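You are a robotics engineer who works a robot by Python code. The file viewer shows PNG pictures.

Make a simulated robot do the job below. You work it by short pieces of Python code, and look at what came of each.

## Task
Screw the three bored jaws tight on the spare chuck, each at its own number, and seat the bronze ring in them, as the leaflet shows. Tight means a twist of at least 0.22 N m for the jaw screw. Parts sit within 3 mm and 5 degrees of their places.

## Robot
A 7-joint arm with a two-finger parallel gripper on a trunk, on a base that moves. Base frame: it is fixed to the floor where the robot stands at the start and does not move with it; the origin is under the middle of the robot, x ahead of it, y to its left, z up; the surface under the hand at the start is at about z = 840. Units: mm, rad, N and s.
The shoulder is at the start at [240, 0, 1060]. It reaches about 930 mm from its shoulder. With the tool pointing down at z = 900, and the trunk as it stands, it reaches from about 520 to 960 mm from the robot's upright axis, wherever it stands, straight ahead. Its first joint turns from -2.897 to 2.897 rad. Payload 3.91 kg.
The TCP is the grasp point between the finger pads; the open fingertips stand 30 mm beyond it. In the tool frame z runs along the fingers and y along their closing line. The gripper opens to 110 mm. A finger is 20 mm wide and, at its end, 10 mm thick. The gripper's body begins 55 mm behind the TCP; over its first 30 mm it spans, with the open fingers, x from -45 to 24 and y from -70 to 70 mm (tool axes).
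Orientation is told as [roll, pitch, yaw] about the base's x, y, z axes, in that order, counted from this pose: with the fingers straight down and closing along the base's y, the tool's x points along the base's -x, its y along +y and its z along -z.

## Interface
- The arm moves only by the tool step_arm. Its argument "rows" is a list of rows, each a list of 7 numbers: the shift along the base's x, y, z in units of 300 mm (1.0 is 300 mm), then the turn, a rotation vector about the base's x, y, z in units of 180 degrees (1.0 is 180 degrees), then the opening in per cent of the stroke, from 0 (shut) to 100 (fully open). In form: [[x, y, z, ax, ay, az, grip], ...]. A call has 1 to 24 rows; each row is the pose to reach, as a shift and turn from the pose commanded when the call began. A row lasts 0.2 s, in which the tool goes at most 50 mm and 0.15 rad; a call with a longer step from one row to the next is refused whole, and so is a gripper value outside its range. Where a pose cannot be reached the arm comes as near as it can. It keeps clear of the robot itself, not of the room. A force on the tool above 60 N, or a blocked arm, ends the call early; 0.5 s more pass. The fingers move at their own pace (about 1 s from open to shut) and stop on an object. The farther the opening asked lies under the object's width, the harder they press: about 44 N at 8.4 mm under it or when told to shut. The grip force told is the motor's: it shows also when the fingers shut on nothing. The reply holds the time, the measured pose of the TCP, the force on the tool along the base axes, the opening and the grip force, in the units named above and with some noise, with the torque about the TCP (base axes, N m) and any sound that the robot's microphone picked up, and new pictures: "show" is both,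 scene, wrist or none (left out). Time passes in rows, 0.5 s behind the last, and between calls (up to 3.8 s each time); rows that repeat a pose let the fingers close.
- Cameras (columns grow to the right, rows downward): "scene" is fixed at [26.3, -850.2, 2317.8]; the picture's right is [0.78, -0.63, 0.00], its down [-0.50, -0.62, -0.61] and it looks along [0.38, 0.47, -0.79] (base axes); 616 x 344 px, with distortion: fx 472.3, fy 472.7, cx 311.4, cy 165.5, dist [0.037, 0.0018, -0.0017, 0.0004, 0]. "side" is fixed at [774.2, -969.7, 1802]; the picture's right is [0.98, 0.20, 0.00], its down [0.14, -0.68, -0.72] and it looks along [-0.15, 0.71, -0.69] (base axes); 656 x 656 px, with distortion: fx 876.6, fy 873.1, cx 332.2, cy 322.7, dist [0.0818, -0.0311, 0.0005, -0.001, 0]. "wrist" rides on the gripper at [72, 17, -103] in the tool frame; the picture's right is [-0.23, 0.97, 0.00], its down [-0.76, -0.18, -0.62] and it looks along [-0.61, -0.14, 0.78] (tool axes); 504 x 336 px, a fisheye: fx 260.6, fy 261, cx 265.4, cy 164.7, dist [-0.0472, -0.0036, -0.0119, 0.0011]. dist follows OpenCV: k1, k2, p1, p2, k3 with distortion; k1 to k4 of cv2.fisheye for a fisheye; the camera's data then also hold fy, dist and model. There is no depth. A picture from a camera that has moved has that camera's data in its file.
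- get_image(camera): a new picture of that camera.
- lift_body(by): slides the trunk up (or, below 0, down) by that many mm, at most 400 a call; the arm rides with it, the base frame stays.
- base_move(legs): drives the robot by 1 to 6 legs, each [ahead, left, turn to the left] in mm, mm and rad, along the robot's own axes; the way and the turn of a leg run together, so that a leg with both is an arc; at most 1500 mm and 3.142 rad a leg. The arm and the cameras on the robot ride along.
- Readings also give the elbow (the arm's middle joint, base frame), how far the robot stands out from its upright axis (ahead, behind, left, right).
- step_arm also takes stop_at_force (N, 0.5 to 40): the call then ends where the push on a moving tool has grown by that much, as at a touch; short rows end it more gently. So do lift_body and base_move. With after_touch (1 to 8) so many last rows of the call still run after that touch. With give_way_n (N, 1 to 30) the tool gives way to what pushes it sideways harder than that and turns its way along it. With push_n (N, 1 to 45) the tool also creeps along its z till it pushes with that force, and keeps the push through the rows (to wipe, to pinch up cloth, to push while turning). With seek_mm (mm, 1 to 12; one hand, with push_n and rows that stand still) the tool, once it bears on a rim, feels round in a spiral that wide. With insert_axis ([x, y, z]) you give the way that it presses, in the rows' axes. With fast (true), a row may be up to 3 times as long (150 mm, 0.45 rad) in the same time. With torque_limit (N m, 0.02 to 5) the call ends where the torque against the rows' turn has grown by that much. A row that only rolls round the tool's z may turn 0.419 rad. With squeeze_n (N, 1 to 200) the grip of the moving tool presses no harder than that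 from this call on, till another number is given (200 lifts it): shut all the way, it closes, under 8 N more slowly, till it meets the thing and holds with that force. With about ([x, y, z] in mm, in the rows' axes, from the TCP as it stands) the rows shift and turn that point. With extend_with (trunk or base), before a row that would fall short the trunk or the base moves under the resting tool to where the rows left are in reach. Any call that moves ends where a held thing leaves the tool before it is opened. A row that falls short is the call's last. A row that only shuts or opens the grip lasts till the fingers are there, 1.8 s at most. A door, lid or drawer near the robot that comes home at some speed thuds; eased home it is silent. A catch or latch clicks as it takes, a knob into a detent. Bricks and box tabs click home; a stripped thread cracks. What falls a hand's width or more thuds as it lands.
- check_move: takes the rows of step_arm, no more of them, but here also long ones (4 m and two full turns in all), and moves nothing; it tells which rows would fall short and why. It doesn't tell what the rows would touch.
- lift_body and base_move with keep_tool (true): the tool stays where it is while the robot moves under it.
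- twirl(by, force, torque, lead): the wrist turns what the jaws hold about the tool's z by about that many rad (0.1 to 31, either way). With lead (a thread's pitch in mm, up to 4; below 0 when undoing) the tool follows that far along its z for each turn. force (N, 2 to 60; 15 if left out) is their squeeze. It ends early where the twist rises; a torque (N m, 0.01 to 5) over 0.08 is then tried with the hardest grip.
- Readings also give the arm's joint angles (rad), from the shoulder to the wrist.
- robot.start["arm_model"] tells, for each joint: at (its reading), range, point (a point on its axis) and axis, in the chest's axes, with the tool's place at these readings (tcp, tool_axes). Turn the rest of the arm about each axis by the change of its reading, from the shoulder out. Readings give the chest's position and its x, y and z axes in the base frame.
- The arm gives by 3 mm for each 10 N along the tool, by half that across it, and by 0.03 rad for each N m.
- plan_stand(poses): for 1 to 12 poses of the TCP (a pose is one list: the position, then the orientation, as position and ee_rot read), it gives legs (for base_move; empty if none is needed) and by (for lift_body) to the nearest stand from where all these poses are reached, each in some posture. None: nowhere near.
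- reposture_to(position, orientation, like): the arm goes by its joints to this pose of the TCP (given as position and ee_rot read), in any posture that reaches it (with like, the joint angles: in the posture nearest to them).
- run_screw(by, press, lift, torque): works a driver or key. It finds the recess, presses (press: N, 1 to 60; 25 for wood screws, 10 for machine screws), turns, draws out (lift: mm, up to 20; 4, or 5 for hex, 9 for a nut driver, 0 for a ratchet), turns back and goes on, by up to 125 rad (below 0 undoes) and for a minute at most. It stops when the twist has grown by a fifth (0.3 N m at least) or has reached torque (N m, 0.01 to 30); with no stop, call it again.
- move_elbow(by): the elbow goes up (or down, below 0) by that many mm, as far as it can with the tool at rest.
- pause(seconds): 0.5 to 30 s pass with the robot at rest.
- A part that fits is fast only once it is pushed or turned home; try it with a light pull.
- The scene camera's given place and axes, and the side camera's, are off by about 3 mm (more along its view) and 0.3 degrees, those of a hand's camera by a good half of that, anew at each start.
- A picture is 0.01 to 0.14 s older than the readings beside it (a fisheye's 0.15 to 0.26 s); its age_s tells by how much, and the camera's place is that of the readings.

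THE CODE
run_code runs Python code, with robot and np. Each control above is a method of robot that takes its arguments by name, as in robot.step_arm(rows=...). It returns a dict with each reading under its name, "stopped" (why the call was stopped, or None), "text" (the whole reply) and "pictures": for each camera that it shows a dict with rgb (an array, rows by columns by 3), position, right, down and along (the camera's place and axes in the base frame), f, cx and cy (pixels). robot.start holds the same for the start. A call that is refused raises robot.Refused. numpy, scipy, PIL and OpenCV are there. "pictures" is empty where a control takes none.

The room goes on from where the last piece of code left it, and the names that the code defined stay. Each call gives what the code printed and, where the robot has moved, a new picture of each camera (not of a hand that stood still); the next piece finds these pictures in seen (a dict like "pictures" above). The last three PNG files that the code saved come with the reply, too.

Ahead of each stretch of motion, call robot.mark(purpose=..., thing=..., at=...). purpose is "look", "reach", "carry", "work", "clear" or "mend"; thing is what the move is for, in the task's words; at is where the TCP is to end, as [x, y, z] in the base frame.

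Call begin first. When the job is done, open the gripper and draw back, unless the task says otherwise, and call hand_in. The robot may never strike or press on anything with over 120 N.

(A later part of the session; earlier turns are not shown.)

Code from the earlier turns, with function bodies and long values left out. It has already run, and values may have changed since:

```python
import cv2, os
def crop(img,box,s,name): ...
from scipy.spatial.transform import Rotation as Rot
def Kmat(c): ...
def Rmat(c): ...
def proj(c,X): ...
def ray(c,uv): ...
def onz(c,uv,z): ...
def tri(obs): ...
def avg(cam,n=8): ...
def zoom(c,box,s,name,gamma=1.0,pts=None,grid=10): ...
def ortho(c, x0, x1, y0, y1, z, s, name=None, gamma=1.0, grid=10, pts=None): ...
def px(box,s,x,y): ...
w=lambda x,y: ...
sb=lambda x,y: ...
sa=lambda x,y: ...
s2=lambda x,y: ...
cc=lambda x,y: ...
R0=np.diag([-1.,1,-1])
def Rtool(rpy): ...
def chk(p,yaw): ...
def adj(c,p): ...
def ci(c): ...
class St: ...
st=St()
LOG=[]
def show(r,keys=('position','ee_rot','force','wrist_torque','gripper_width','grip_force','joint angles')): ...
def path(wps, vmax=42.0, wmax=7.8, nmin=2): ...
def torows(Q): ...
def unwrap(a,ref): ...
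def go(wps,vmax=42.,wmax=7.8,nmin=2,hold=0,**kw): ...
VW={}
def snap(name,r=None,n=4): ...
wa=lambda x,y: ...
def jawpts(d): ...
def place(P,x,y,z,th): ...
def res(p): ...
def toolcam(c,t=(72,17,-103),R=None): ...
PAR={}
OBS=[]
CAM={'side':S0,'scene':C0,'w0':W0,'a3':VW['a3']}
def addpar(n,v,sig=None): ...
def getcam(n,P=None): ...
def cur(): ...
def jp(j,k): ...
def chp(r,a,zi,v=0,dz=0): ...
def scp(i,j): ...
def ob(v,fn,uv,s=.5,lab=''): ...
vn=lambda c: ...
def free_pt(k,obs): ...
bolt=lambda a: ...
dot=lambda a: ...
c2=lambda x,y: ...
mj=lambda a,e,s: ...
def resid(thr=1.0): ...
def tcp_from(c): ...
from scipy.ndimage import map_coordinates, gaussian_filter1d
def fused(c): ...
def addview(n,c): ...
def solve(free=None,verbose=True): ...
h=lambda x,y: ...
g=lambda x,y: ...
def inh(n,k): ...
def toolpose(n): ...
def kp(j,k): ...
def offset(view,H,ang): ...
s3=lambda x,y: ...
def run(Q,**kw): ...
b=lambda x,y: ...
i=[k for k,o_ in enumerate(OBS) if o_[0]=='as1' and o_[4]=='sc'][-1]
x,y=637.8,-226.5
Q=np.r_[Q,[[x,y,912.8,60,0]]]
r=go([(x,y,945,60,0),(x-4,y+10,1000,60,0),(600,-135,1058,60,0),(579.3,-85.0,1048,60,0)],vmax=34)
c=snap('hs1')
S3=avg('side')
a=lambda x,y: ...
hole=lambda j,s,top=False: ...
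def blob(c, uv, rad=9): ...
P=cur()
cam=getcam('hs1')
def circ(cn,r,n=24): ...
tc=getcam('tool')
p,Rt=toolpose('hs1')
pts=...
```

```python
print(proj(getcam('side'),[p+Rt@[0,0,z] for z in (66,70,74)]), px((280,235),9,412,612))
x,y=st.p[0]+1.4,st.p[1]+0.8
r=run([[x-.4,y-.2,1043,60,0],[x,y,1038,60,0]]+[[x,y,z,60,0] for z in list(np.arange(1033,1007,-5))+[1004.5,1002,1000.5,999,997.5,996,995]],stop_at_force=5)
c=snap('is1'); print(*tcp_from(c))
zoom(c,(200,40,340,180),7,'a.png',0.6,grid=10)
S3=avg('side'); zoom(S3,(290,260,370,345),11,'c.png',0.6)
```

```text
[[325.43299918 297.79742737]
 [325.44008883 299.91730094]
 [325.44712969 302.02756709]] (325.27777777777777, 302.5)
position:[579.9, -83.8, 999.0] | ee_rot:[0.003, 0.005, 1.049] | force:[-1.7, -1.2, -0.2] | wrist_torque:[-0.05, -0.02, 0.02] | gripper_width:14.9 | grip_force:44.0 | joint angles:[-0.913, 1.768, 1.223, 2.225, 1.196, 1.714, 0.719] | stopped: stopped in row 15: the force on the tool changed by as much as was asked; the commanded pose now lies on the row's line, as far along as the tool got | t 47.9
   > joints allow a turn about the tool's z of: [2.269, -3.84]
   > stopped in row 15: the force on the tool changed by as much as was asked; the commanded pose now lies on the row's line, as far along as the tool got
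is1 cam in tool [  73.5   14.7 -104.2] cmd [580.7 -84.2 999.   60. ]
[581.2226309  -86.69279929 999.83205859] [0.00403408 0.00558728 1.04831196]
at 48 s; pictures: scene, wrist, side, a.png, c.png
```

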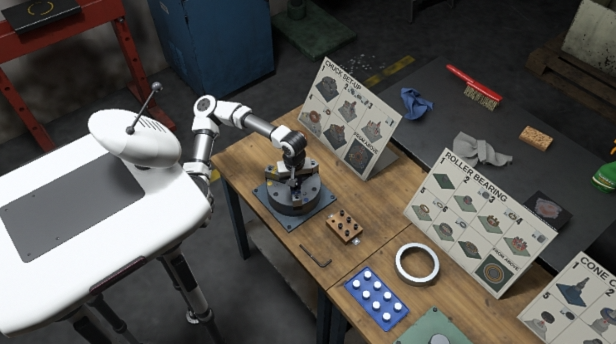

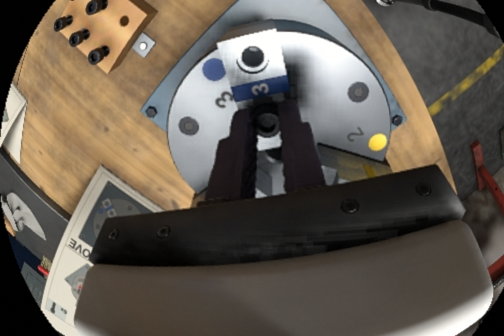

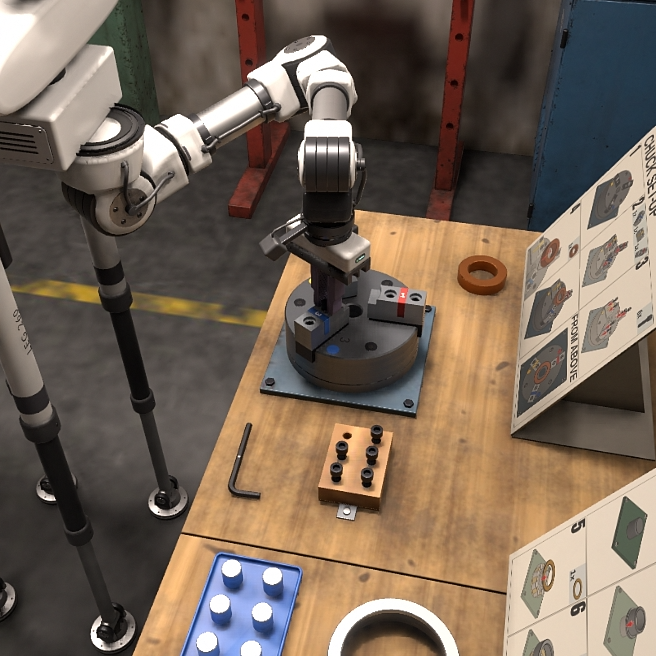

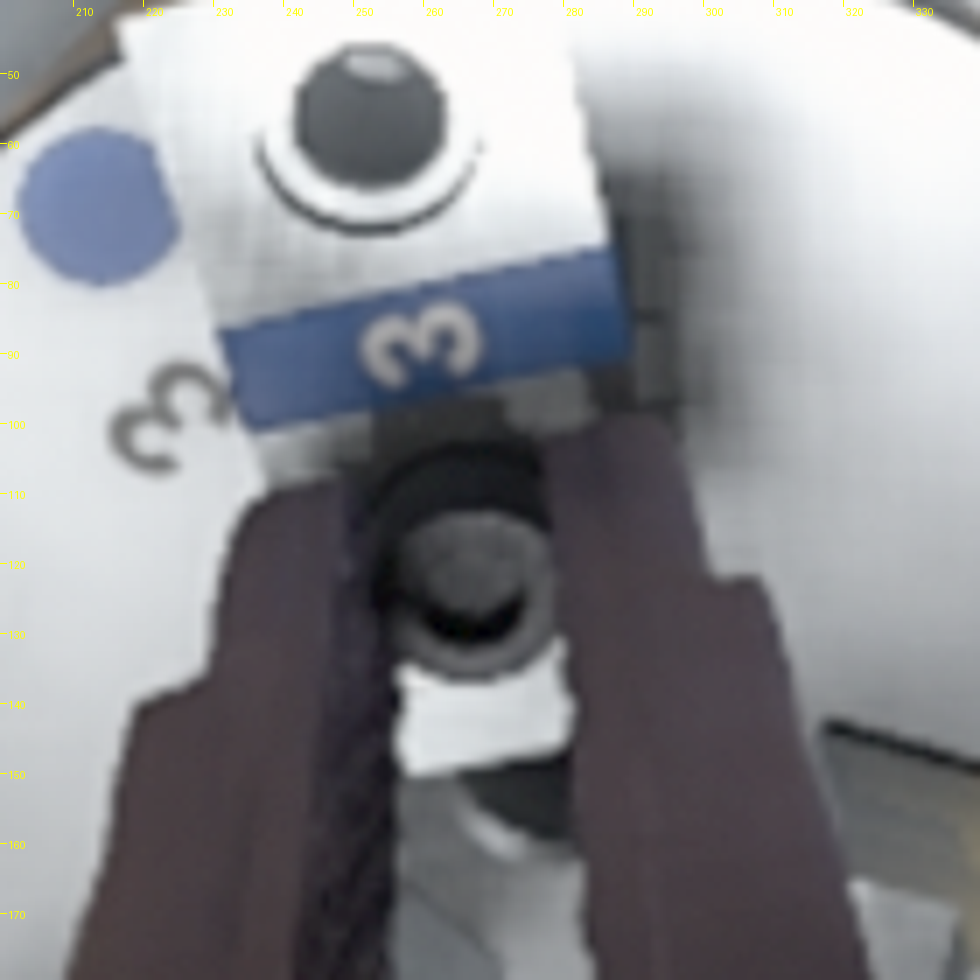

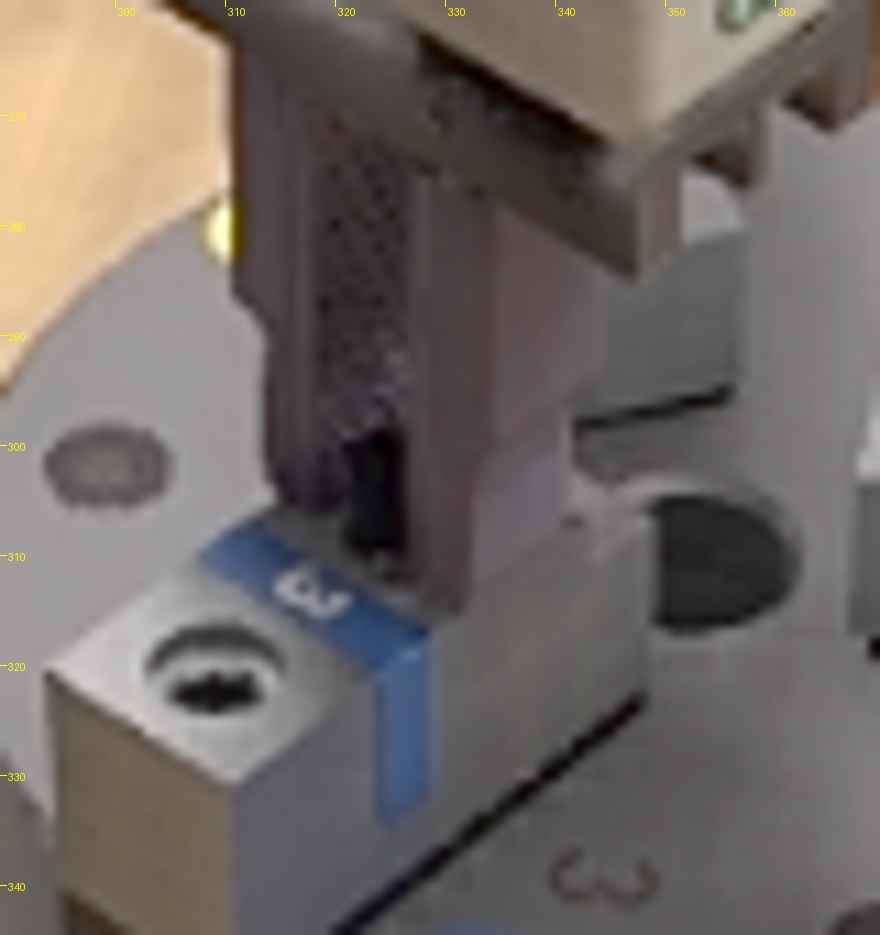

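```python
robot.mark(purpose='work',thing='jaw screw',at=[580.5,-85,996])
r=robot.twirl(by=13,force=15,torque=0.33,lead=1.5); LOG.append(r); print(r['text'])
c=snap('t1'); print(*tcp_from(c))
zoom(c,(200,40,340,180),7,'a.png',0.6,grid=10)
S3=avg('side'); zoom(S3,(290,260,370,345),11,'c.png',0.6)
```

```text
clock: 93.2
position: [580.1, -86.2, 997.1]
ee_rot: [-0.002, 0.001, 0.608]
force: [-0.4, 0.0, -0.6]
mean force: [-0.04, -0.12, 0.06]
wrist_torque: [-0.01, -0.02, 0.01]
gripper_width: 25.1
grip_force: 0.1
joint angles: [-0.888, 1.709, 1.197, 2.234, 1.227, 1.768, 1.129]
elbow: [489.1, 258.7, 1118.7]
trunk travel left (down, up): [-572.0, 110.0]
robot x, y, heading: [0.6, 1.2, -0.001]
stands out: [631.0, 340.0, 340.0, 340.0]
chest position: [141.3, -0.3, 1056.9]
chest axes: [[1.0, 0.0, 0.0], [0.0, 1.0, 0.0], [0.0, 0.0, 1.0]]
fingers rolled: 13.003
strokes: 6
t1 cam in tool [  71.5   17.2 -104.3] cmd [580.7 -84.2 999.   60. ]
[580.07368479 -86.07107824 997.96103113] [-0.00097814  0.00217832  0.60921285]
at 93 s; pictures: scene, wrist, side, a.png, c.png
```

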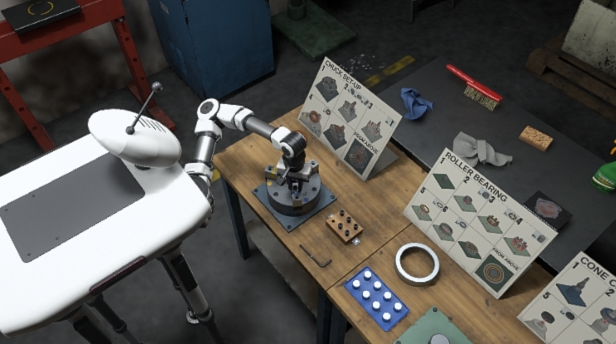

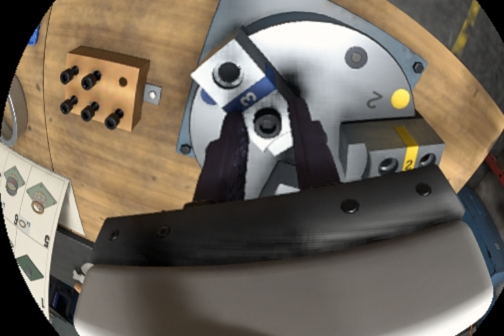

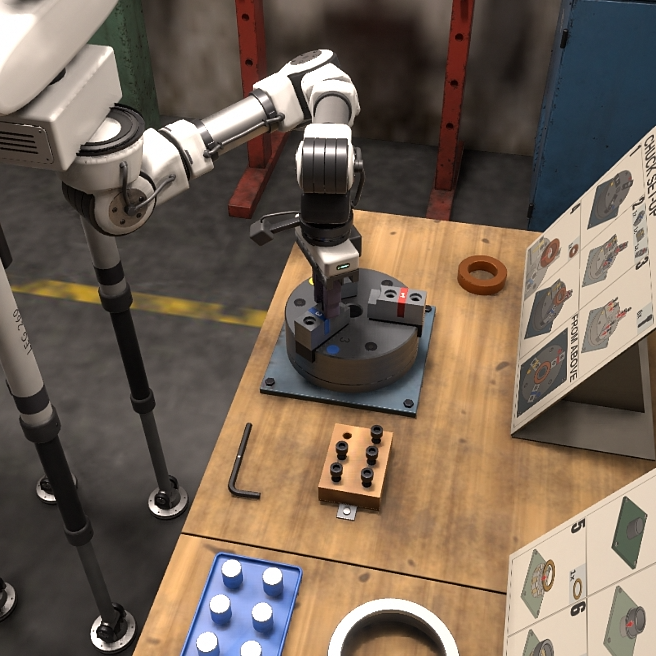

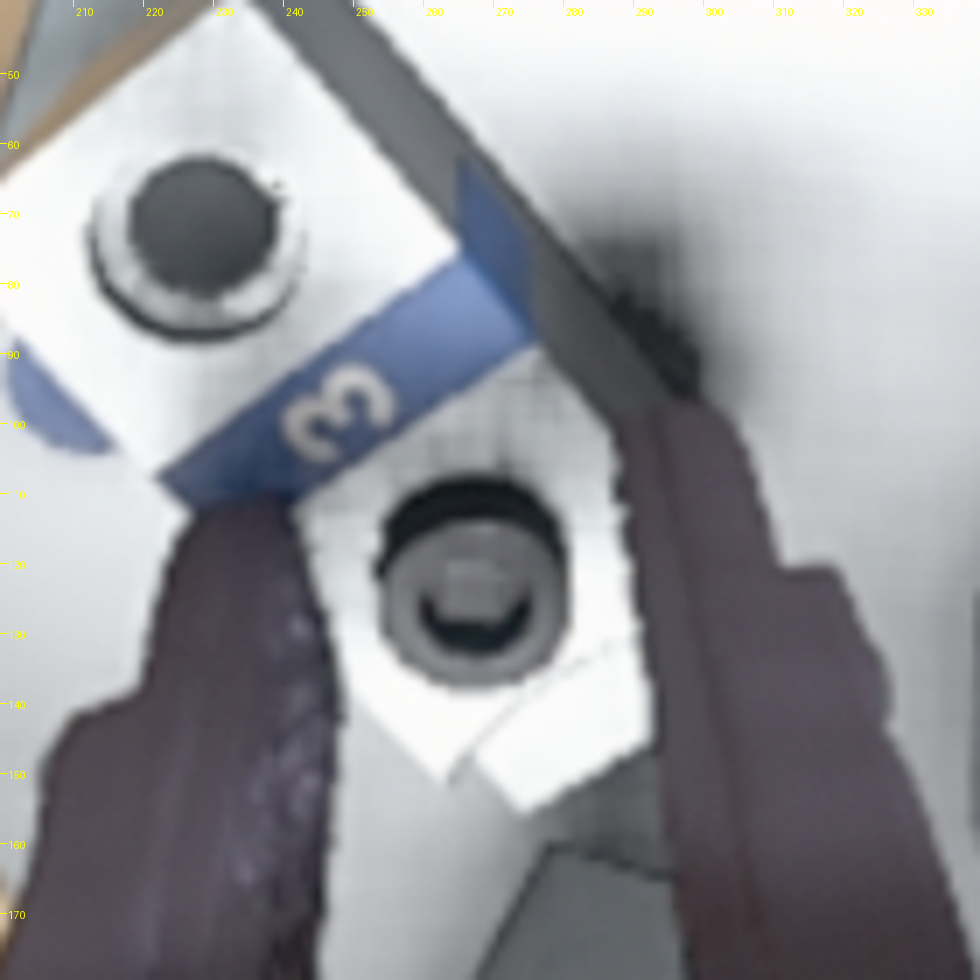

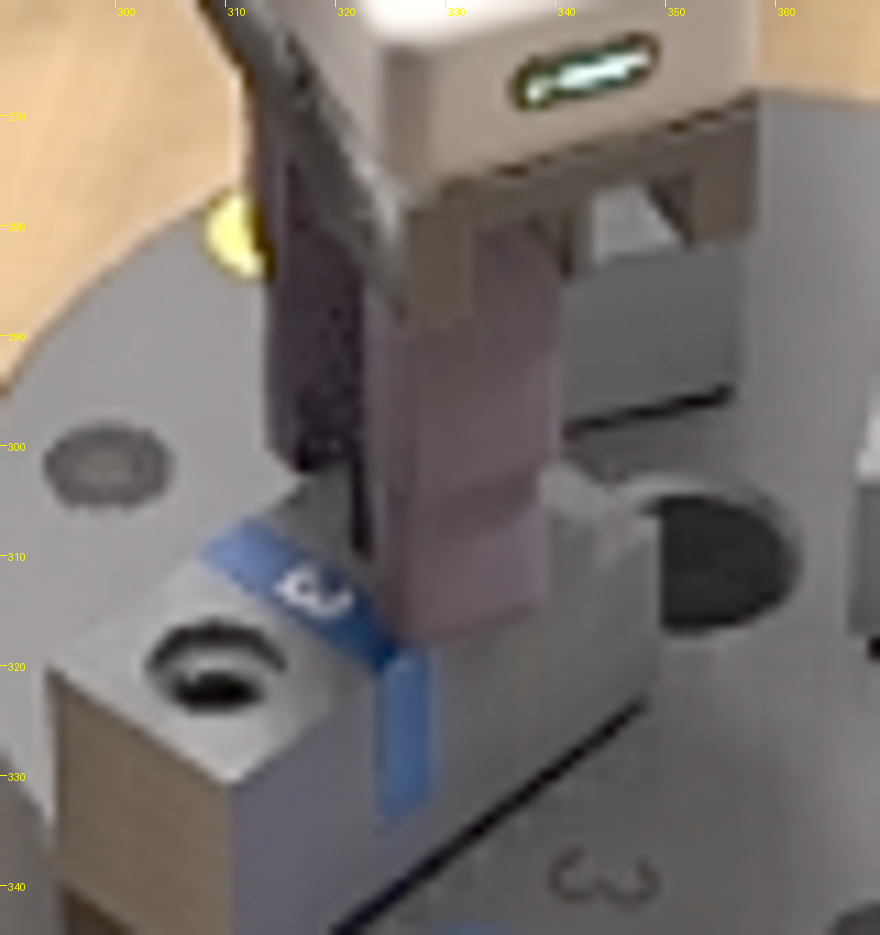

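```python
def sync(r=None,c=None):
    r=r or LOG[-1]; p=np.array(r['position']); yaw=np.degrees(r['ee_rot'][2])
    if c is not None:
        p2,e2=tcp_from(c); p=(p+p2)/2; yaw=(yaw+unwrap(np.degrees(e2[2]),yaw))/2
    st.p=p-[.2,0,.3]; st.yaw=unwrap(yaw,st.yaw); st.g=r['gripper_width']/1.1
    if c is not None: c['cmd']=np.r_[st.p,st.yaw]
sync(c=VW['t1']); addview('t1',VW['t1']); addview('is1',VW['is1'])
def marks(view,fns,tol=3):
    P=cur(); cam=getcam(view)
    for fn in fns:
        X=fn(P)[0]; u=proj(cam,X)[0]; rad=9.2*261/np.linalg.norm(X-cam['position'])
        ce,ax=blob(CAM[view],u,rad); print(view,u.round(1),ce.round(1),np.round(ax,1),round(rad*2,1))
        if np.linalg.norm(ce-u)<tol: ob(view,fn,ce,.3,'b')
marks('t1',[bolt(180),dot(120)]); marks('is1',[bolt(180),bolt(300),dot(120)])
a=lambda x,y:px((200,40),7,x,y)
for k,p in {'So+':(155,476),'So-':(463,253),'Si-':(538,344),'Ti+':(447,782),'Pi+':(523,817)}.items(): ob('t1',kp('K3',k),a(*p),.5,k)
ob('t1',hole('K3',1),a(204,224),.4,'ho')
for k,p in {'So+':(218,331),'So-':(612,244),'Si+':(252,434),'Si-':(630,354)}.items(): ob('is1',kp('K3',k),a(*p),.5,k)
ob('is1',hole('K3',1),a(370,115),.4,'ho')
o=solve(['v_t1','v_is1','K3','hd','ch']); resid()
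def headfit(view,uv,name='a.png',H=None):
    cam=getcam(view); 
    for z in (969,971,973,975): print(z,onz(cam,uv,z).round(2))
for v,uv in(('is1',a(469,595)),('t1',a(473,603))):
    print(v,toolpose(v)[0].round(2)); headfit(v,uv)
print(hole('K3',-1)(cur()))
cam=getcam('t1'); hc=hole('K3',-1,True)(cur())[0]
zoom(VW['t1'],(240,95,295,150),16,'a.png',0.7,pts=np.r_[proj(cam,circ(hc,8.7)),proj(cam,circ(hc+[0,0,8],7.7))],grid=5)
cam=getcam('is1')
zoom(VW['is1'],(240,95,295,150),16,'b.png',0.5,pts=np.r_[proj(cam,circ(hc,8.7)),proj(cam,circ(hc+[0,0,10],7.7))],grid=5)
```

```text
t1 [356.1  55.4] [355.7  57.1] [22.5 22.8] 24.7
t1 [400.4  97. ] [400.1  98.4] [17.5 20.3] 21.7
is1 [357.9  91. ] [357.8  91.7] [20.  21.7] 23.2
is1 [188.1 125.1] [188.3 125.7] [18. 21.] 22.2
is1 [377.3 141.2] [377.4 141.8] [15.4 19.3] 20.3
ch [607.72 -37.95  -0.06 922.52 926.69] +- [0.05 0.05 0.03 0.1  0.14]
K3 [ 571.1  -100.93  239.97] +- [0.11 0.12 0.23]
hd [18.1   6.38] +- [0.14 0.61]
v_t1 [ 0.2081 -1.2451 -0.2963 -0.0007 -0.0005 -0.0002] +- [0.26 0.31 0.36 0.   0.   0.  ]
v_is1 [-0.1136 -0.2672 -0.2028 -0.0008  0.      0.0001] +- [0.25 0.28 0.32 0.   0.   0.  ]
rms 0.71
side Ti- [[ 0.3 -1.1]]
tool h3Bo- [[ 1.3 -0.3]]
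a1 Ti- [[-0.1 -1. ]]
a1 m [[1.  0.1]]
tool h1Ti- [[-0.1  2.2]]
tool h1Si+ [[-1.1 -0. ]]
hs1 Si- [[-0.2  1.2]]
t1 Pi+ [[ 1.8 -0.7]]
is1 [580.57 -85.29 999.35]
969 [[583.15 -82.68 969.  ]]
971 [[582.39 -83.51 971.  ]]
973 [[581.63 -84.35 973.  ]]
975 [[580.87 -85.18 975.  ]]
t1 [578.94 -86.34 996.97]
969 [[581.9  -85.03 969.  ]]
971 [[580.83 -85.47 971.  ]]
973 [[579.77 -85.9  973.  ]]
975 [[578.7  -86.34 975.  ]]
[[580.1610006  -85.2593054  958.40696559]]
at 93 s; pictures: a.png, b.png
```

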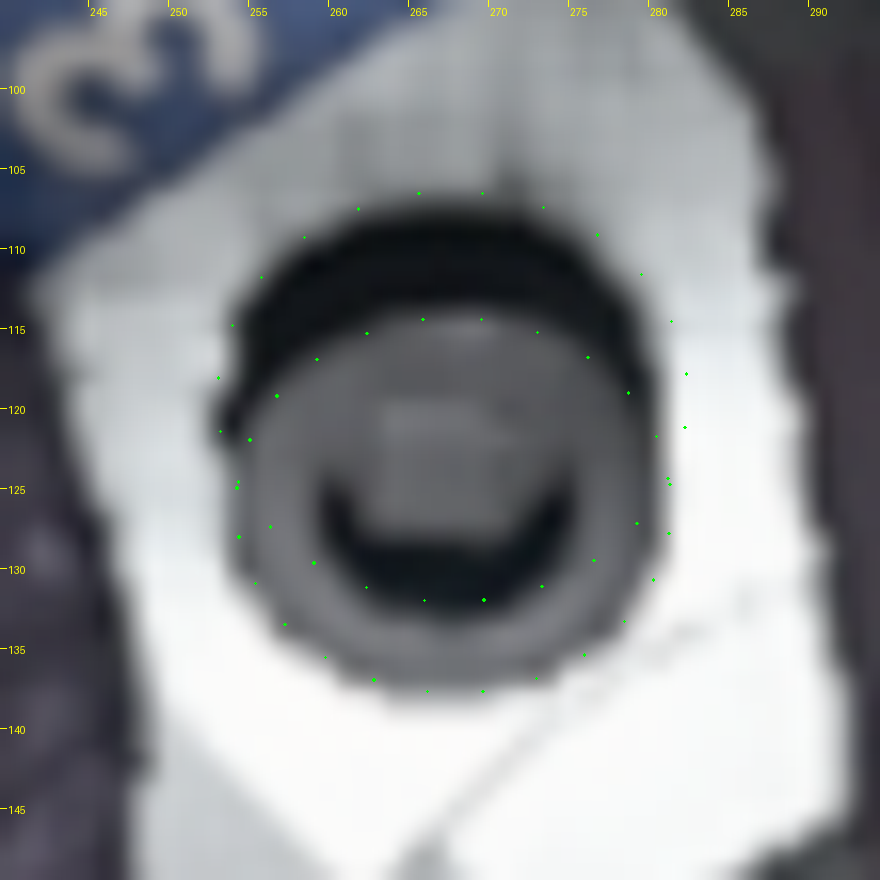

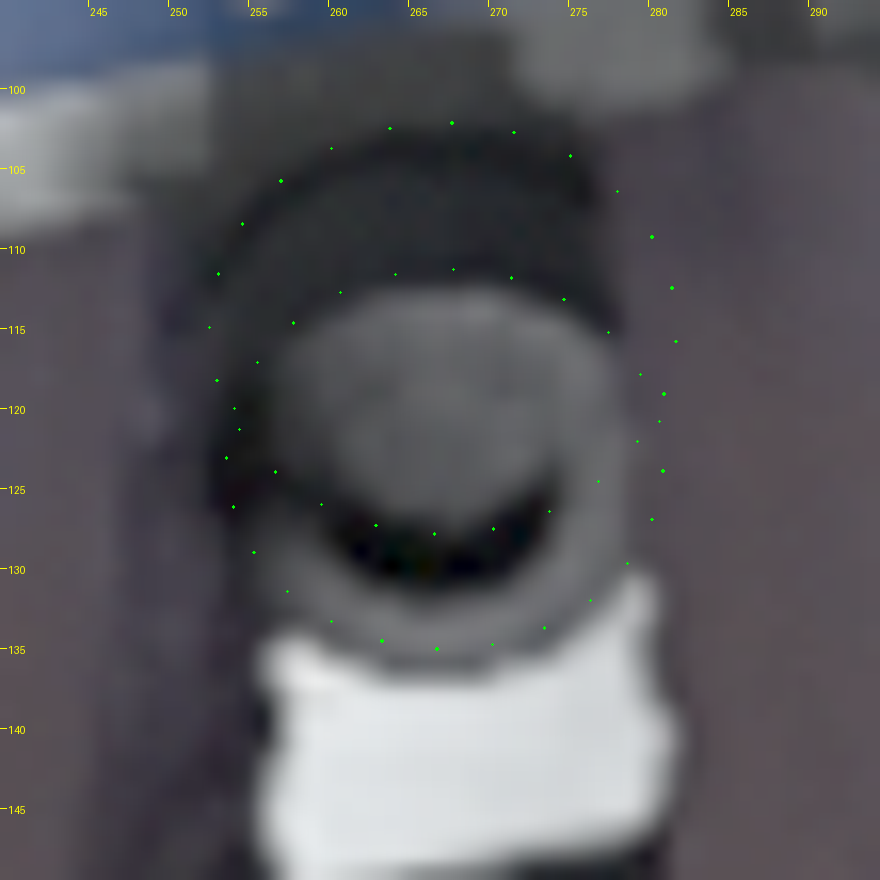

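```python
r=robot.twirl(by=20,force=15,torque=0.33,lead=0.6); LOG.append(r); print(r['text'])
c=snap('t2'); print(*tcp_from(c)); sync(c=c)
zoom(c,(200,40,340,180),7,'a.png',0.6,grid=10)
S3=avg('side'); zoom(S3,(290,260,370,345),11,'c.png',0.6)
```

```text
clock: 163.1
position: [581.0, -84.0, 999.1]
ee_rot: [-0.014, 0.0, -0.56]
force: [-0.7, 0.3, -0.7]
mean force: [0.09, 0.12, 0.01]
wrist_torque: [0.0, 0.0, -0.01]
gripper_width: 25.0
grip_force: 0.1
joint angles: [-0.827, 1.555, 1.121, 2.227, 1.286, 1.923, 2.251]
elbow: [503.4, 242.4, 1067.8]
trunk travel left (down, up): [-572.0, 110.0]
robot x, y, heading: [0.6, 1.2, -0.001]
stands out: [631.0, 340.0, 340.0, 340.0]
chest position: [141.3, -0.3, 1056.9]
chest axes: [[1.0, 0.0, 0.0], [0.0, 1.0, 0.0], [0.0, 0.0, 1.0]]
fingers rolled: 20.001
strokes: 8
t2 cam in tool [  72.2   15.6 -103.3] cmd [579.9 -86.1 997.2  34.9]
[579.92638838 -85.06675433 999.21577564] [-0.01193474 -0.00142049 -0.56003859]
at 163 s; pictures: scene, wrist, side, a.png, c.png
```

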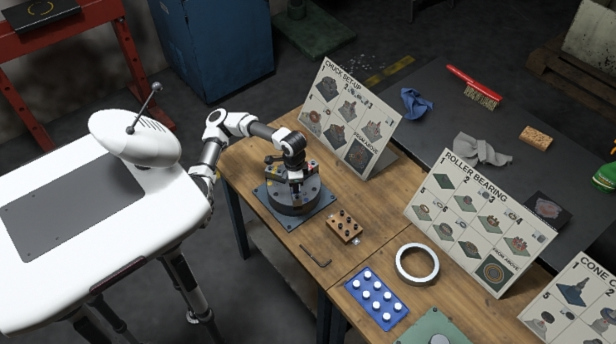

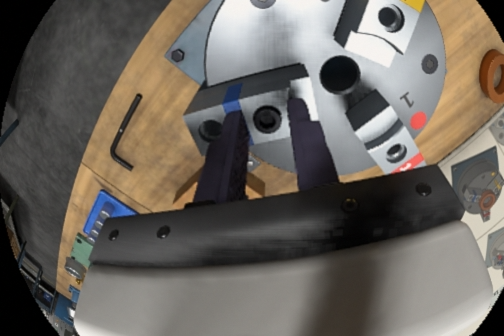

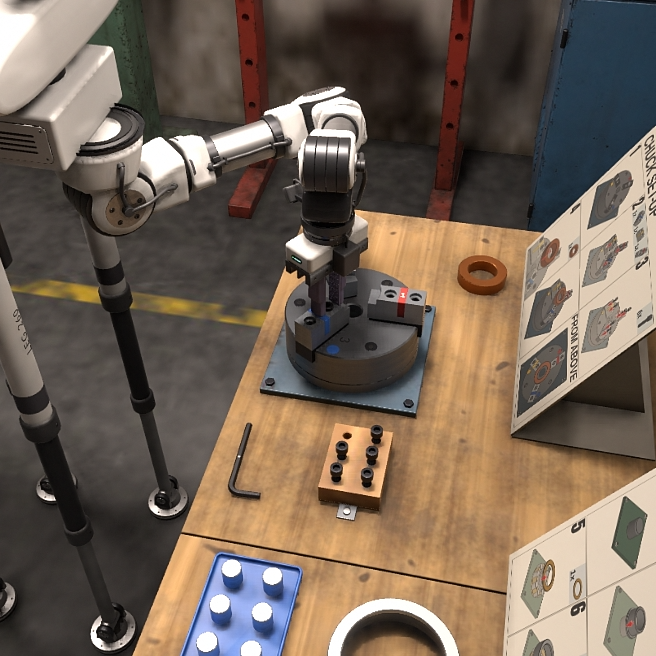

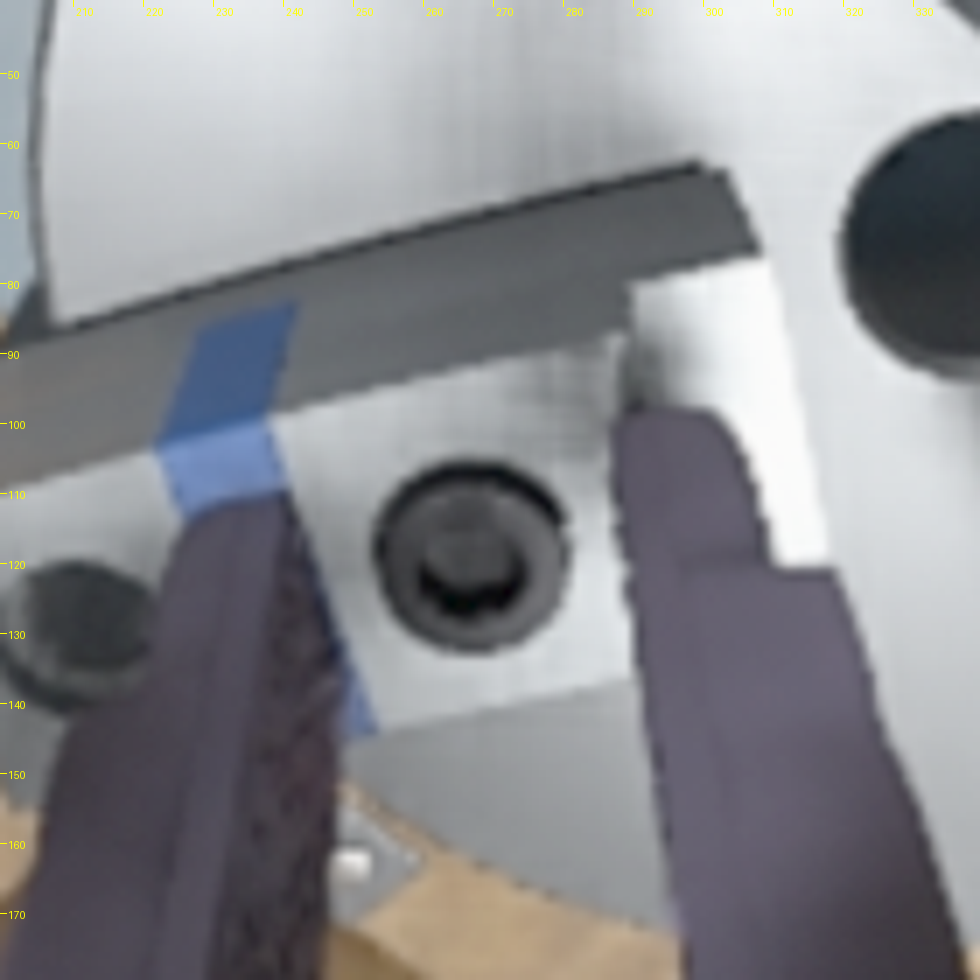

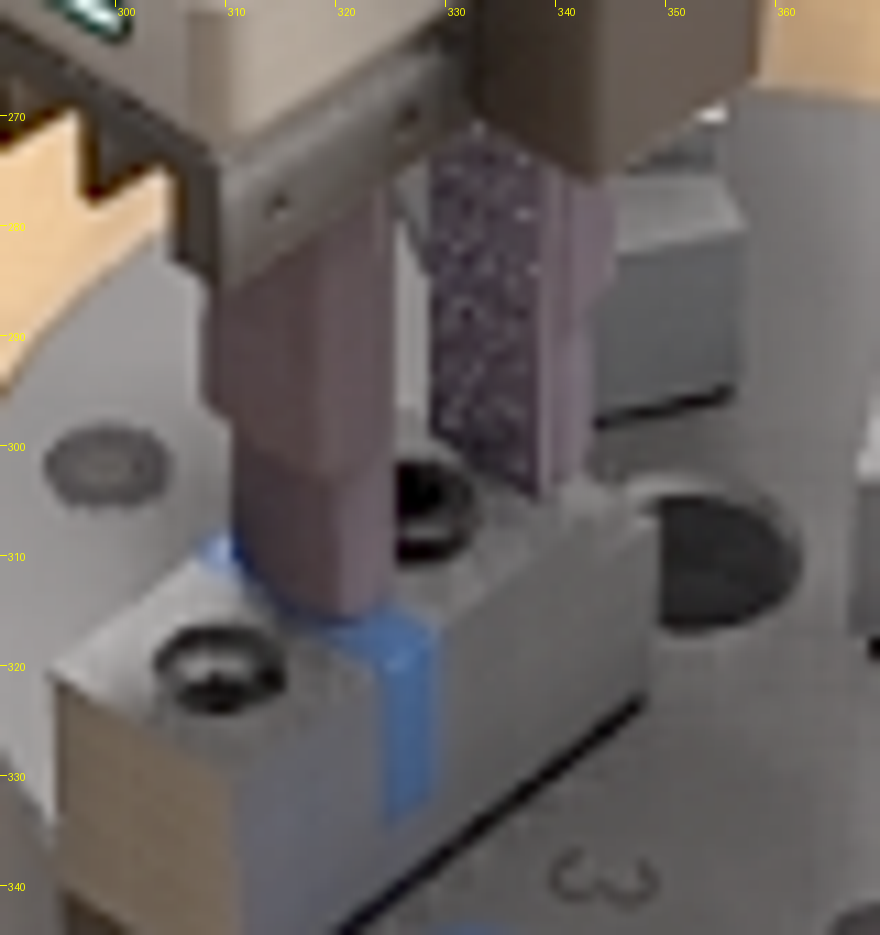

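```python
addview('t2',VW['t2'])
marks('t2',[bolt(60),dot(0)])
a=lambda x,y:px((200,40),7,x,y)
for k,p in {'So-':(156,444),'Si-':(268,416),'Si+':(379,738),'Ti-':(620,333),'Pi-':(766,256)}.items(): ob('t2',kp('K3',k),a(*p),.5,k)
o=solve(['v_t2']); resid()
print(toolpose('t2')[0],Rot.from_matrix(toolpose('t2')[1]@R0).as_euler('xyz',degrees=True)); cam=getcam('t2')
for z in (966,968,970,972): print(z,onz(cam,a(471,564),z).round(2))
hc=hole('K3',-1,True)(cur())[0]; print(hc)
zoom(VW['t2'],(240,92,295,147),16,'a.png',0.7,pts=np.r_[proj(cam,circ(hc,8.7)),proj(cam,circ(hc+[0,0,4],7.7))],grid=5)
zoom(VW['t2'],(150,0,470,200),4,'b.png',0.7,grid=20)
print(r.keys())
```

```text
t2 [428.2  62.9] [429.3  63.7] [16.5 20. ] 21.4
t2 [417.1 119.4] [415.9 121.4] [14.3 25.4] 19.9
v_t2 [-0.3129 -0.9308 -0.0686 -0.001   0.0002  0.0005] +- [0.24 0.31 0.4  0.   0.   0.  ]
rms 0.76
side Ti- [[ 0.3 -1.1]]
tool h3Bo- [[ 1.3 -0.3]]
a1 Ti- [[-0.1 -1. ]]
a1 m [[1.  0.1]]
tool h1Ti- [[-0.1  2.2]]
tool h1Si+ [[-1.1 -0. ]]
hs1 Si- [[-0.2  1.2]]
t1 Pi+ [[ 1.8 -0.7]]
t2 b [[ 1.5 -0.6]]
t2 Si+ [[-0.1 -1.2]]
[579.7051786  -84.1604371  998.59569996] [ -0.7564211    0.01955143 -32.06985447]
966 [[580.97 -86.03 966.  ]]
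968 [[580.2  -85.23 968.  ]]
970 [[579.43 -84.43 970.  ]]
972 [[578.66 -83.64 972.  ]]
[580.1610006  -85.2593054  964.78780402]
dict_keys(['stopped', 'text', 'clock', 'position', 'ee_rot', 'force', 'mean force', 'wrist_torque', 'gripper_width', 'grip_force', 'joint angles', 'elbow', 'trunk travel left (down, up)', 'robot x, y, heading', 'stands out', 'chest position', 'chest axes', 'fingers rolled', 'strokes', 'pictures'])
at 163 s; pictures: a.png, b.png
```

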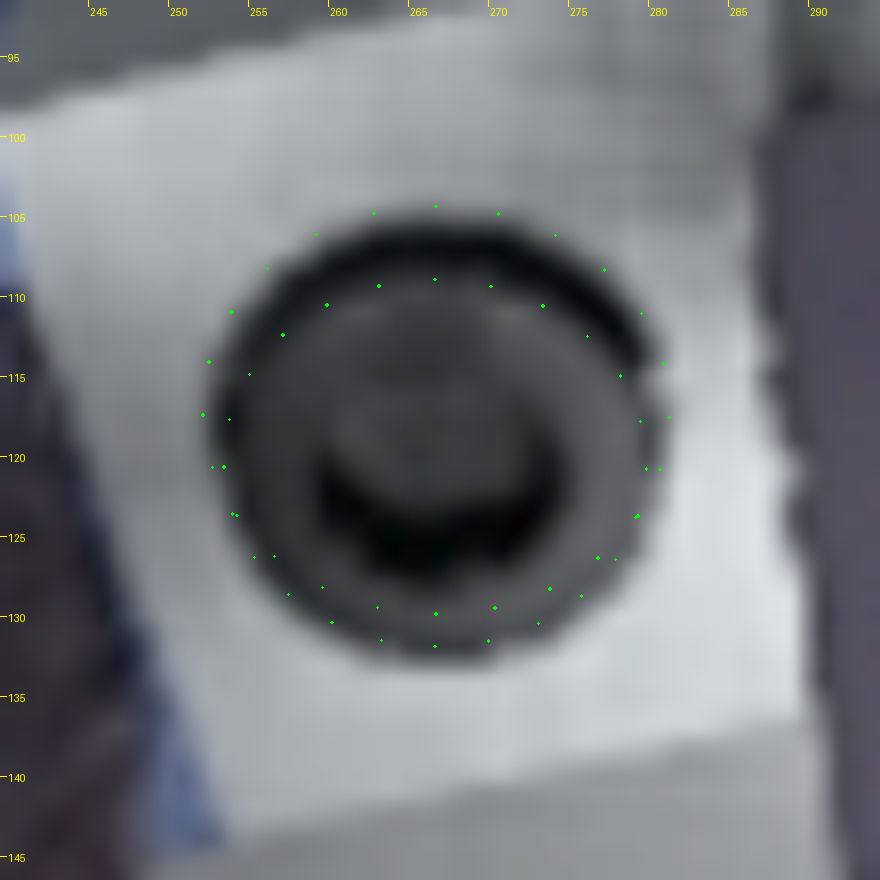

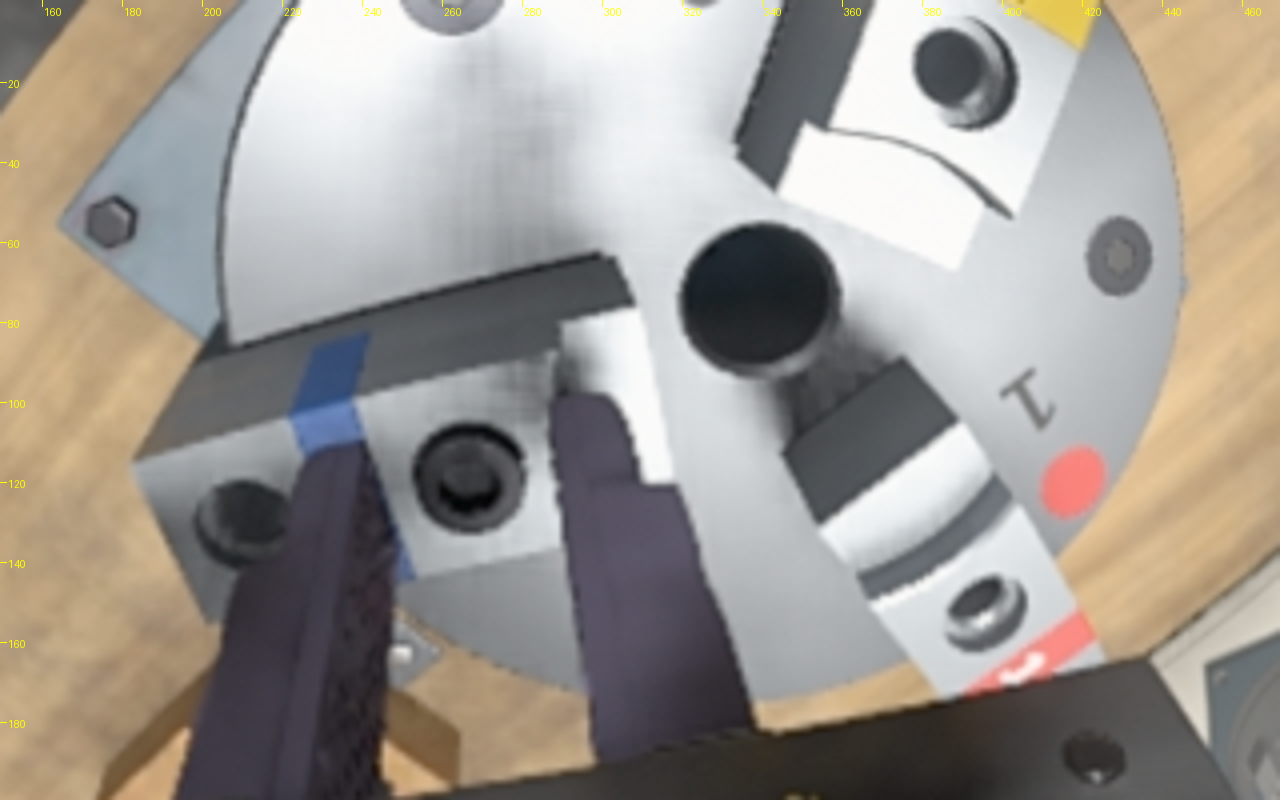

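```python
robot.mark(purpose='reach',thing='jaw screw',at=[580.2,-85.3,995.5])
g0=25/1.1
def row(d,rv=(0,0,0),g=g0): return [*map(float,np.array(d)/300),*map(float,np.array(rv)/np.pi),float(g)]
rv=np.array([0.0125,0,0])
rows=[row([.3,-.6,-.7],rv*.6),row([.4,-1,-1.4],rv)]+[row([.4,-1,z],rv) for z in(-2.1,-2.8,-3.5,-4.2,-4.9,-5.6,-6.2)]
r=robot.step_arm(rows=rows,stop_at_force=3); LOG.append(r); show(r)
c=snap('t3'); print(*tcp_from(c)); sync(c=c)
zoom(c,(200,40,340,180),7,'a.png',0.6,grid=10)
```

```text
position:[581.7, -85.2, 998.1] | ee_rot:[-0.003, 0.005, -0.559] | force:[-0.3, -0.1, -0.4] | wrist_torque:[0.02, -0.02, -0.03] | gripper_width:25.0 | grip_force:0.0 | joint angles:[-0.859, 1.637, 1.178, 2.231, 1.262, 1.838, 2.276] | stopped: stopped in row 4: the force on the tool changed by as much as was asked; the commanded pose now lies on the row's line, as far along as the tool got | t 164.4
   > joints allow a turn about the tool's z of: [0.698, -5.411]
   > stopped in row 4: the force on the tool changed by as much as was asked; the commanded pose now lies on the row's line, as far along as the tool got
t3 cam in tool [  72.    15.5 -104.6] cmd [580.3 -84.5 998.9 -32.1]
[580.33684518 -86.43463729 999.23682225] [-0.00223619  0.00703883 -0.55965417]
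at 164 s; pictures: scene, wrist, side, a.png
```

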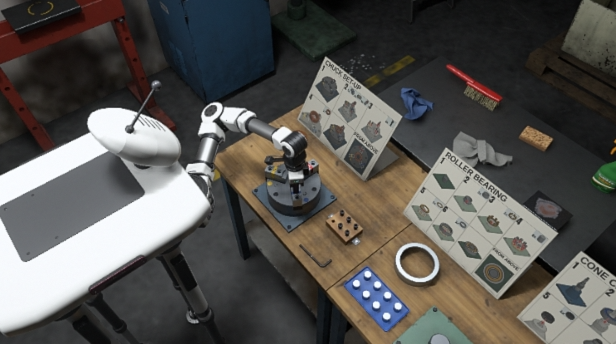

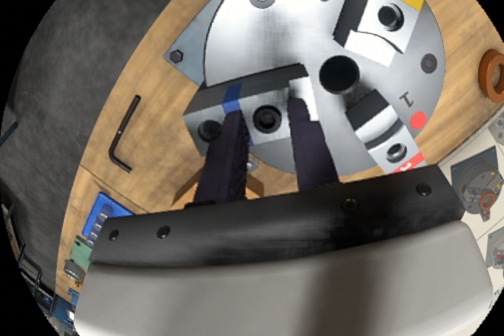

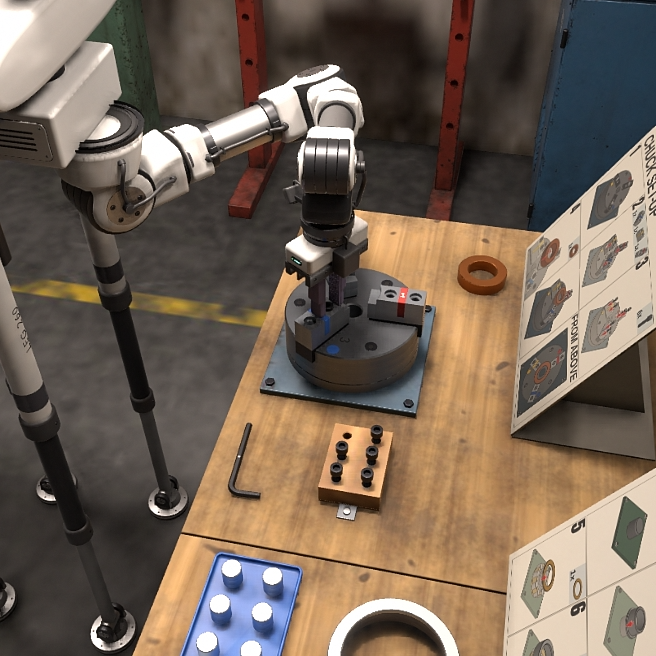

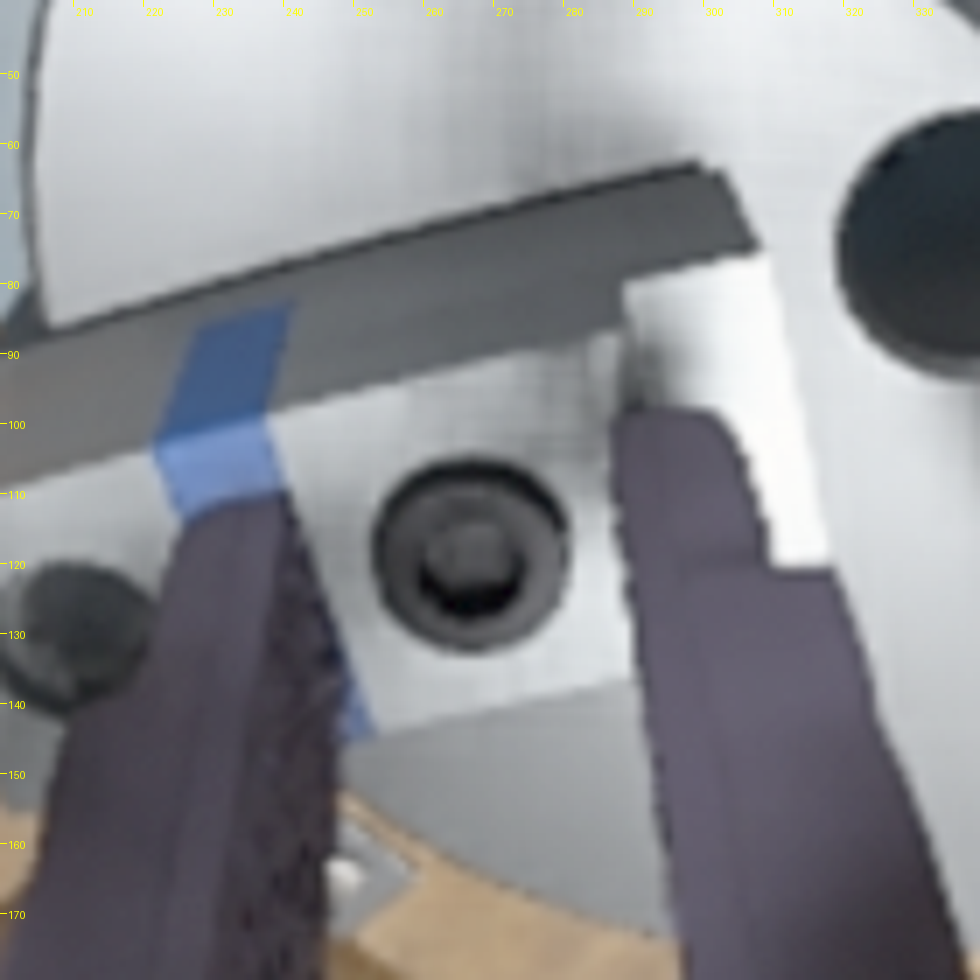

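```python
addview('t3',VW['t3']); addpar('K2',[571.3,25.3,119.9]); addpar('cr',[100,9,10,8.4,14])
def seg(a,b,step=3.):
    a=np.array(a,float);b=np.array(b,float); n=max(2,int(np.linalg.norm(b-a)/step)); t=(np.arange(n)+.5)/n
    return a+np.outer(t,b-a),np.tile((b-a)/np.linalg.norm(b-a),(n,1))
def cir(cn,r,n):
    t=np.linspace(0,2*np.pi,n,endpoint=False); return np.array(cn)+np.c_[r*np.cos(t),r*np.sin(t),0*t],np.c_[-np.sin(t),np.cos(t),0*t]
def model(P):
    E=[]; cr=P['cr']; ch=P['ch']
    for a_ in(60,180,300): E.append(cir(bolt(a_)(P)[0],cr[1],20))
    for a_ in(0,120,240): E.append(cir(dot(a_)(P)[0],cr[2],20))
    E.append(cir([ch[0],ch[1],ch[3]],cr[0],100))
    w_,H,Lo,Li,Ls,hs,sw=P['jd']; h_=w_/2
    for j in('K1','K2','K3'):
        R=Rot.from_euler('z',P[j][2],degrees=True).as_matrix(); T=np.array([P[j][0],P[j][1],ch[4]])
        def sg(a,b,n):
            a=np.array(a,float);b=np.array(b,float); t=(np.arange(n)+.5)/n; return a+np.outer(t,b-a),np.tile((b-a)/np.linalg.norm(b-a),(n,1))
        for X,D in[sg((-Ls+2,h_,H),(Lo-1,h_,H),20),sg((-Ls+2,-h_,H),(Lo-1,-h_,H),20),sg((Lo,-h_+1,H),(Lo,h_-1,H),10),sg((sw,-h_+1,H),(sw,h_-1,H),10),sg((-sw,-h_+1,H),(-sw,h_-1,H),10),sg((-Li,-h_+1,H-hs),(-Li,h_-1,H-hs),10)]:
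            E.append((X@R.T+T,D@R.T))
    return np.concatenate([e[0] for e in E]),np.concatenate([e[1] for e in E])
def hitbox(O,X,lo,hi,eps=0.02):
    D=X-O; D=np.where(np.abs(D)<1e-9,1e-9,D); t1=(lo-O)/D; t2=(hi-O)/D
    tn=np.minimum(t1,t2).max(1); tf=np.maximum(t1,t2).min(1); return (tn<tf)&(tn<1-eps)&(tf>0)
def visible(view,X,extra=None):
    P=cur(); cam=getcam(view); O=cam['position']; ok=np.ones(len(X),bool); w_,H,Lo,Li,Ls,hs,sw=P['jd']
    for j in('K1','K2','K3'):
        R=Rot.from_euler('z',P[j][2],degrees=True).as_matrix(); T=np.array([P[j][0],P[j][1],P['ch'][4]]); o_=(O-T)@R; x=(X-T)@R
        ok&=~hitbox(o_,x,np.array([-Ls,-w_/2-1.5,-4]),np.array([Lo+1.5,w_/2+1.5,H]),.03); ok&=~hitbox(o_,x,np.array([-Li-1.5,-w_/2-1.5,-4]),np.array([0,w_/2+1.5,H-hs]),.03)
    uv=proj(cam,X)
    if view in('side','scene'): return ok
    p,Rt=toolpose(view); o_=(O-p)@Rt; x=(X-p)@Rt; g=CAM[view]['w']/2
    for s in(1,-1):
        lo,hi=sorted([s*(g-1.5),s*(g+12)]); ok&=~hitbox(o_,x,np.array([-12,lo,-60]),np.array([12,hi,31.5]),0)
        lo,hi=sorted([s*(g-1.5),s*(g+18)]); ok&=~hitbox(o_,x,np.array([-13,lo,-60]),np.array([13,hi,13]),0)
    if extra is not None: ok&=~hitbox(o_,x,np.array(extra[0]),np.array(extra[1]),0)
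    ok&=(uv[:,1]<213-(uv[:,0]-105)*.165)&(uv[:,1]>4)&(np.hypot(uv[:,0]-265,uv[:,1]-165)<240)&(uv[:,0]<499)
    return ok
def edges(c,cam,X,D,rng=2.5,thr=5):
    u=proj(cam,X); t=proj(cam,X+D*.1)-u; t/=np.linalg.norm(t,axis=1)[:,None]; n=np.c_[-t[:,1],t[:,0]]
    s=np.arange(-rng-1,rng+1.01,.1); img=c['rgb'].astype(float); pr=0
    for dt in(-.8,0,.8):
        q=u[:,None]+s[None,:,None]*n[:,None]+dt*t[:,None]
        pr=pr+np.stack([map_coordinates(img[...,k],[q[...,1],q[...,0]],order=1) for k in range(3)],-1)/3
    g=np.linalg.norm(gaussian_filter1d(pr,6,axis=1,order=1),axis=2)*10; g=g[:,10:-10]; k=g.argmax(1)
    good=(g.max(1)>thr*1.7)&(k>0)&(k<g.shape[1]-1)
    return np.c_[u+s[10:-10][k][:,None]*n,n],good
def edgefit(views,free=(),extra=None,its=(3.5,2,1.5),keep=False):
    global OBS
    base=OBS
    for rng in its:
        new=[]
        X,D=model(cur())
        for v in views:
            e,good=edges(CAM[v],getcam(v),X,D,rng); good&=visible(v,X,extra)
            new.append((v,lambda P,good=good:cmodel(P)[good],e[good],.7,'edge'))
        OBS=new; o=solve(['v_'+v for v in views]+list(free),verbose=False)
    OBS=base
    for v,n_ in zip(views,new):
        p,Rt=toolpose(v); print(v,len(n_[2]),'tool',p.round(2),Rot.from_matrix(Rt@R0).as_euler('xyz',degrees=True).round(2))
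    for k in free: print(k,PAR[k][0].round(2))
    return new
_mc={}
def cmodel(P):
    key=b''.join(P[k].tobytes() for k in('cr','ch','cd','jd','K1','K2','K3'))
    if key not in _mc:
        if len(_mc)>200: _mc.clear()
        _mc[key]=model(P)[0]
    return _mc[key]
def resid(thr=1.0):
    P=cur()
    for vn_,fn,uv,s,lab in OBS:
        if uv.shape[-1]==4: continue
        e=proj(getcam(vn_),fn(P))-uv
        if np.abs(e).max()>thr: print(vn_,lab,e.round(1))
for k in('K1','K2','K3'): PAR[k][1]=PAR[k][0].copy(); PAR[k][2]=np.array([1,1,1.])
new=edgefit(['hs1','is1','t1','t2','t3'],['cr','K1','K2','K3'],extra=([-9,-9,22],[9,9,75]))
zoom(VW['t3'],(150,0,470,200),4,'a.png',0.7,grid=20,pts=new[-1][2][:,:2])
```

```text
rms 1.0
rms 0.49
rms 0.45
hs1 236 tool [ 579.12  -86.06 1048.67] [ 0.24  0.27 60.03]
is1 177 tool [580.72 -85.41 998.91] [ 0.27  0.34 60.1 ]
t1 180 tool [579.03 -86.62 997.2 ] [-0.08  0.12 34.86]
t2 190 tool [579.64 -84.7  998.34] [ -0.8   -0.09 -32.15]
t3 192 tool [580.13 -85.43 997.48] [ -0.19   0.35 -32.14]
cr [     98.24       8.86       8.89 -107510.41   77698.13]
K1 [680.94 -37.97   0.14]
K2 [571.58  25.7  119.74]
K3 [ 571.23 -101.35  239.76]
at 164 s; pictures: a.png
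```

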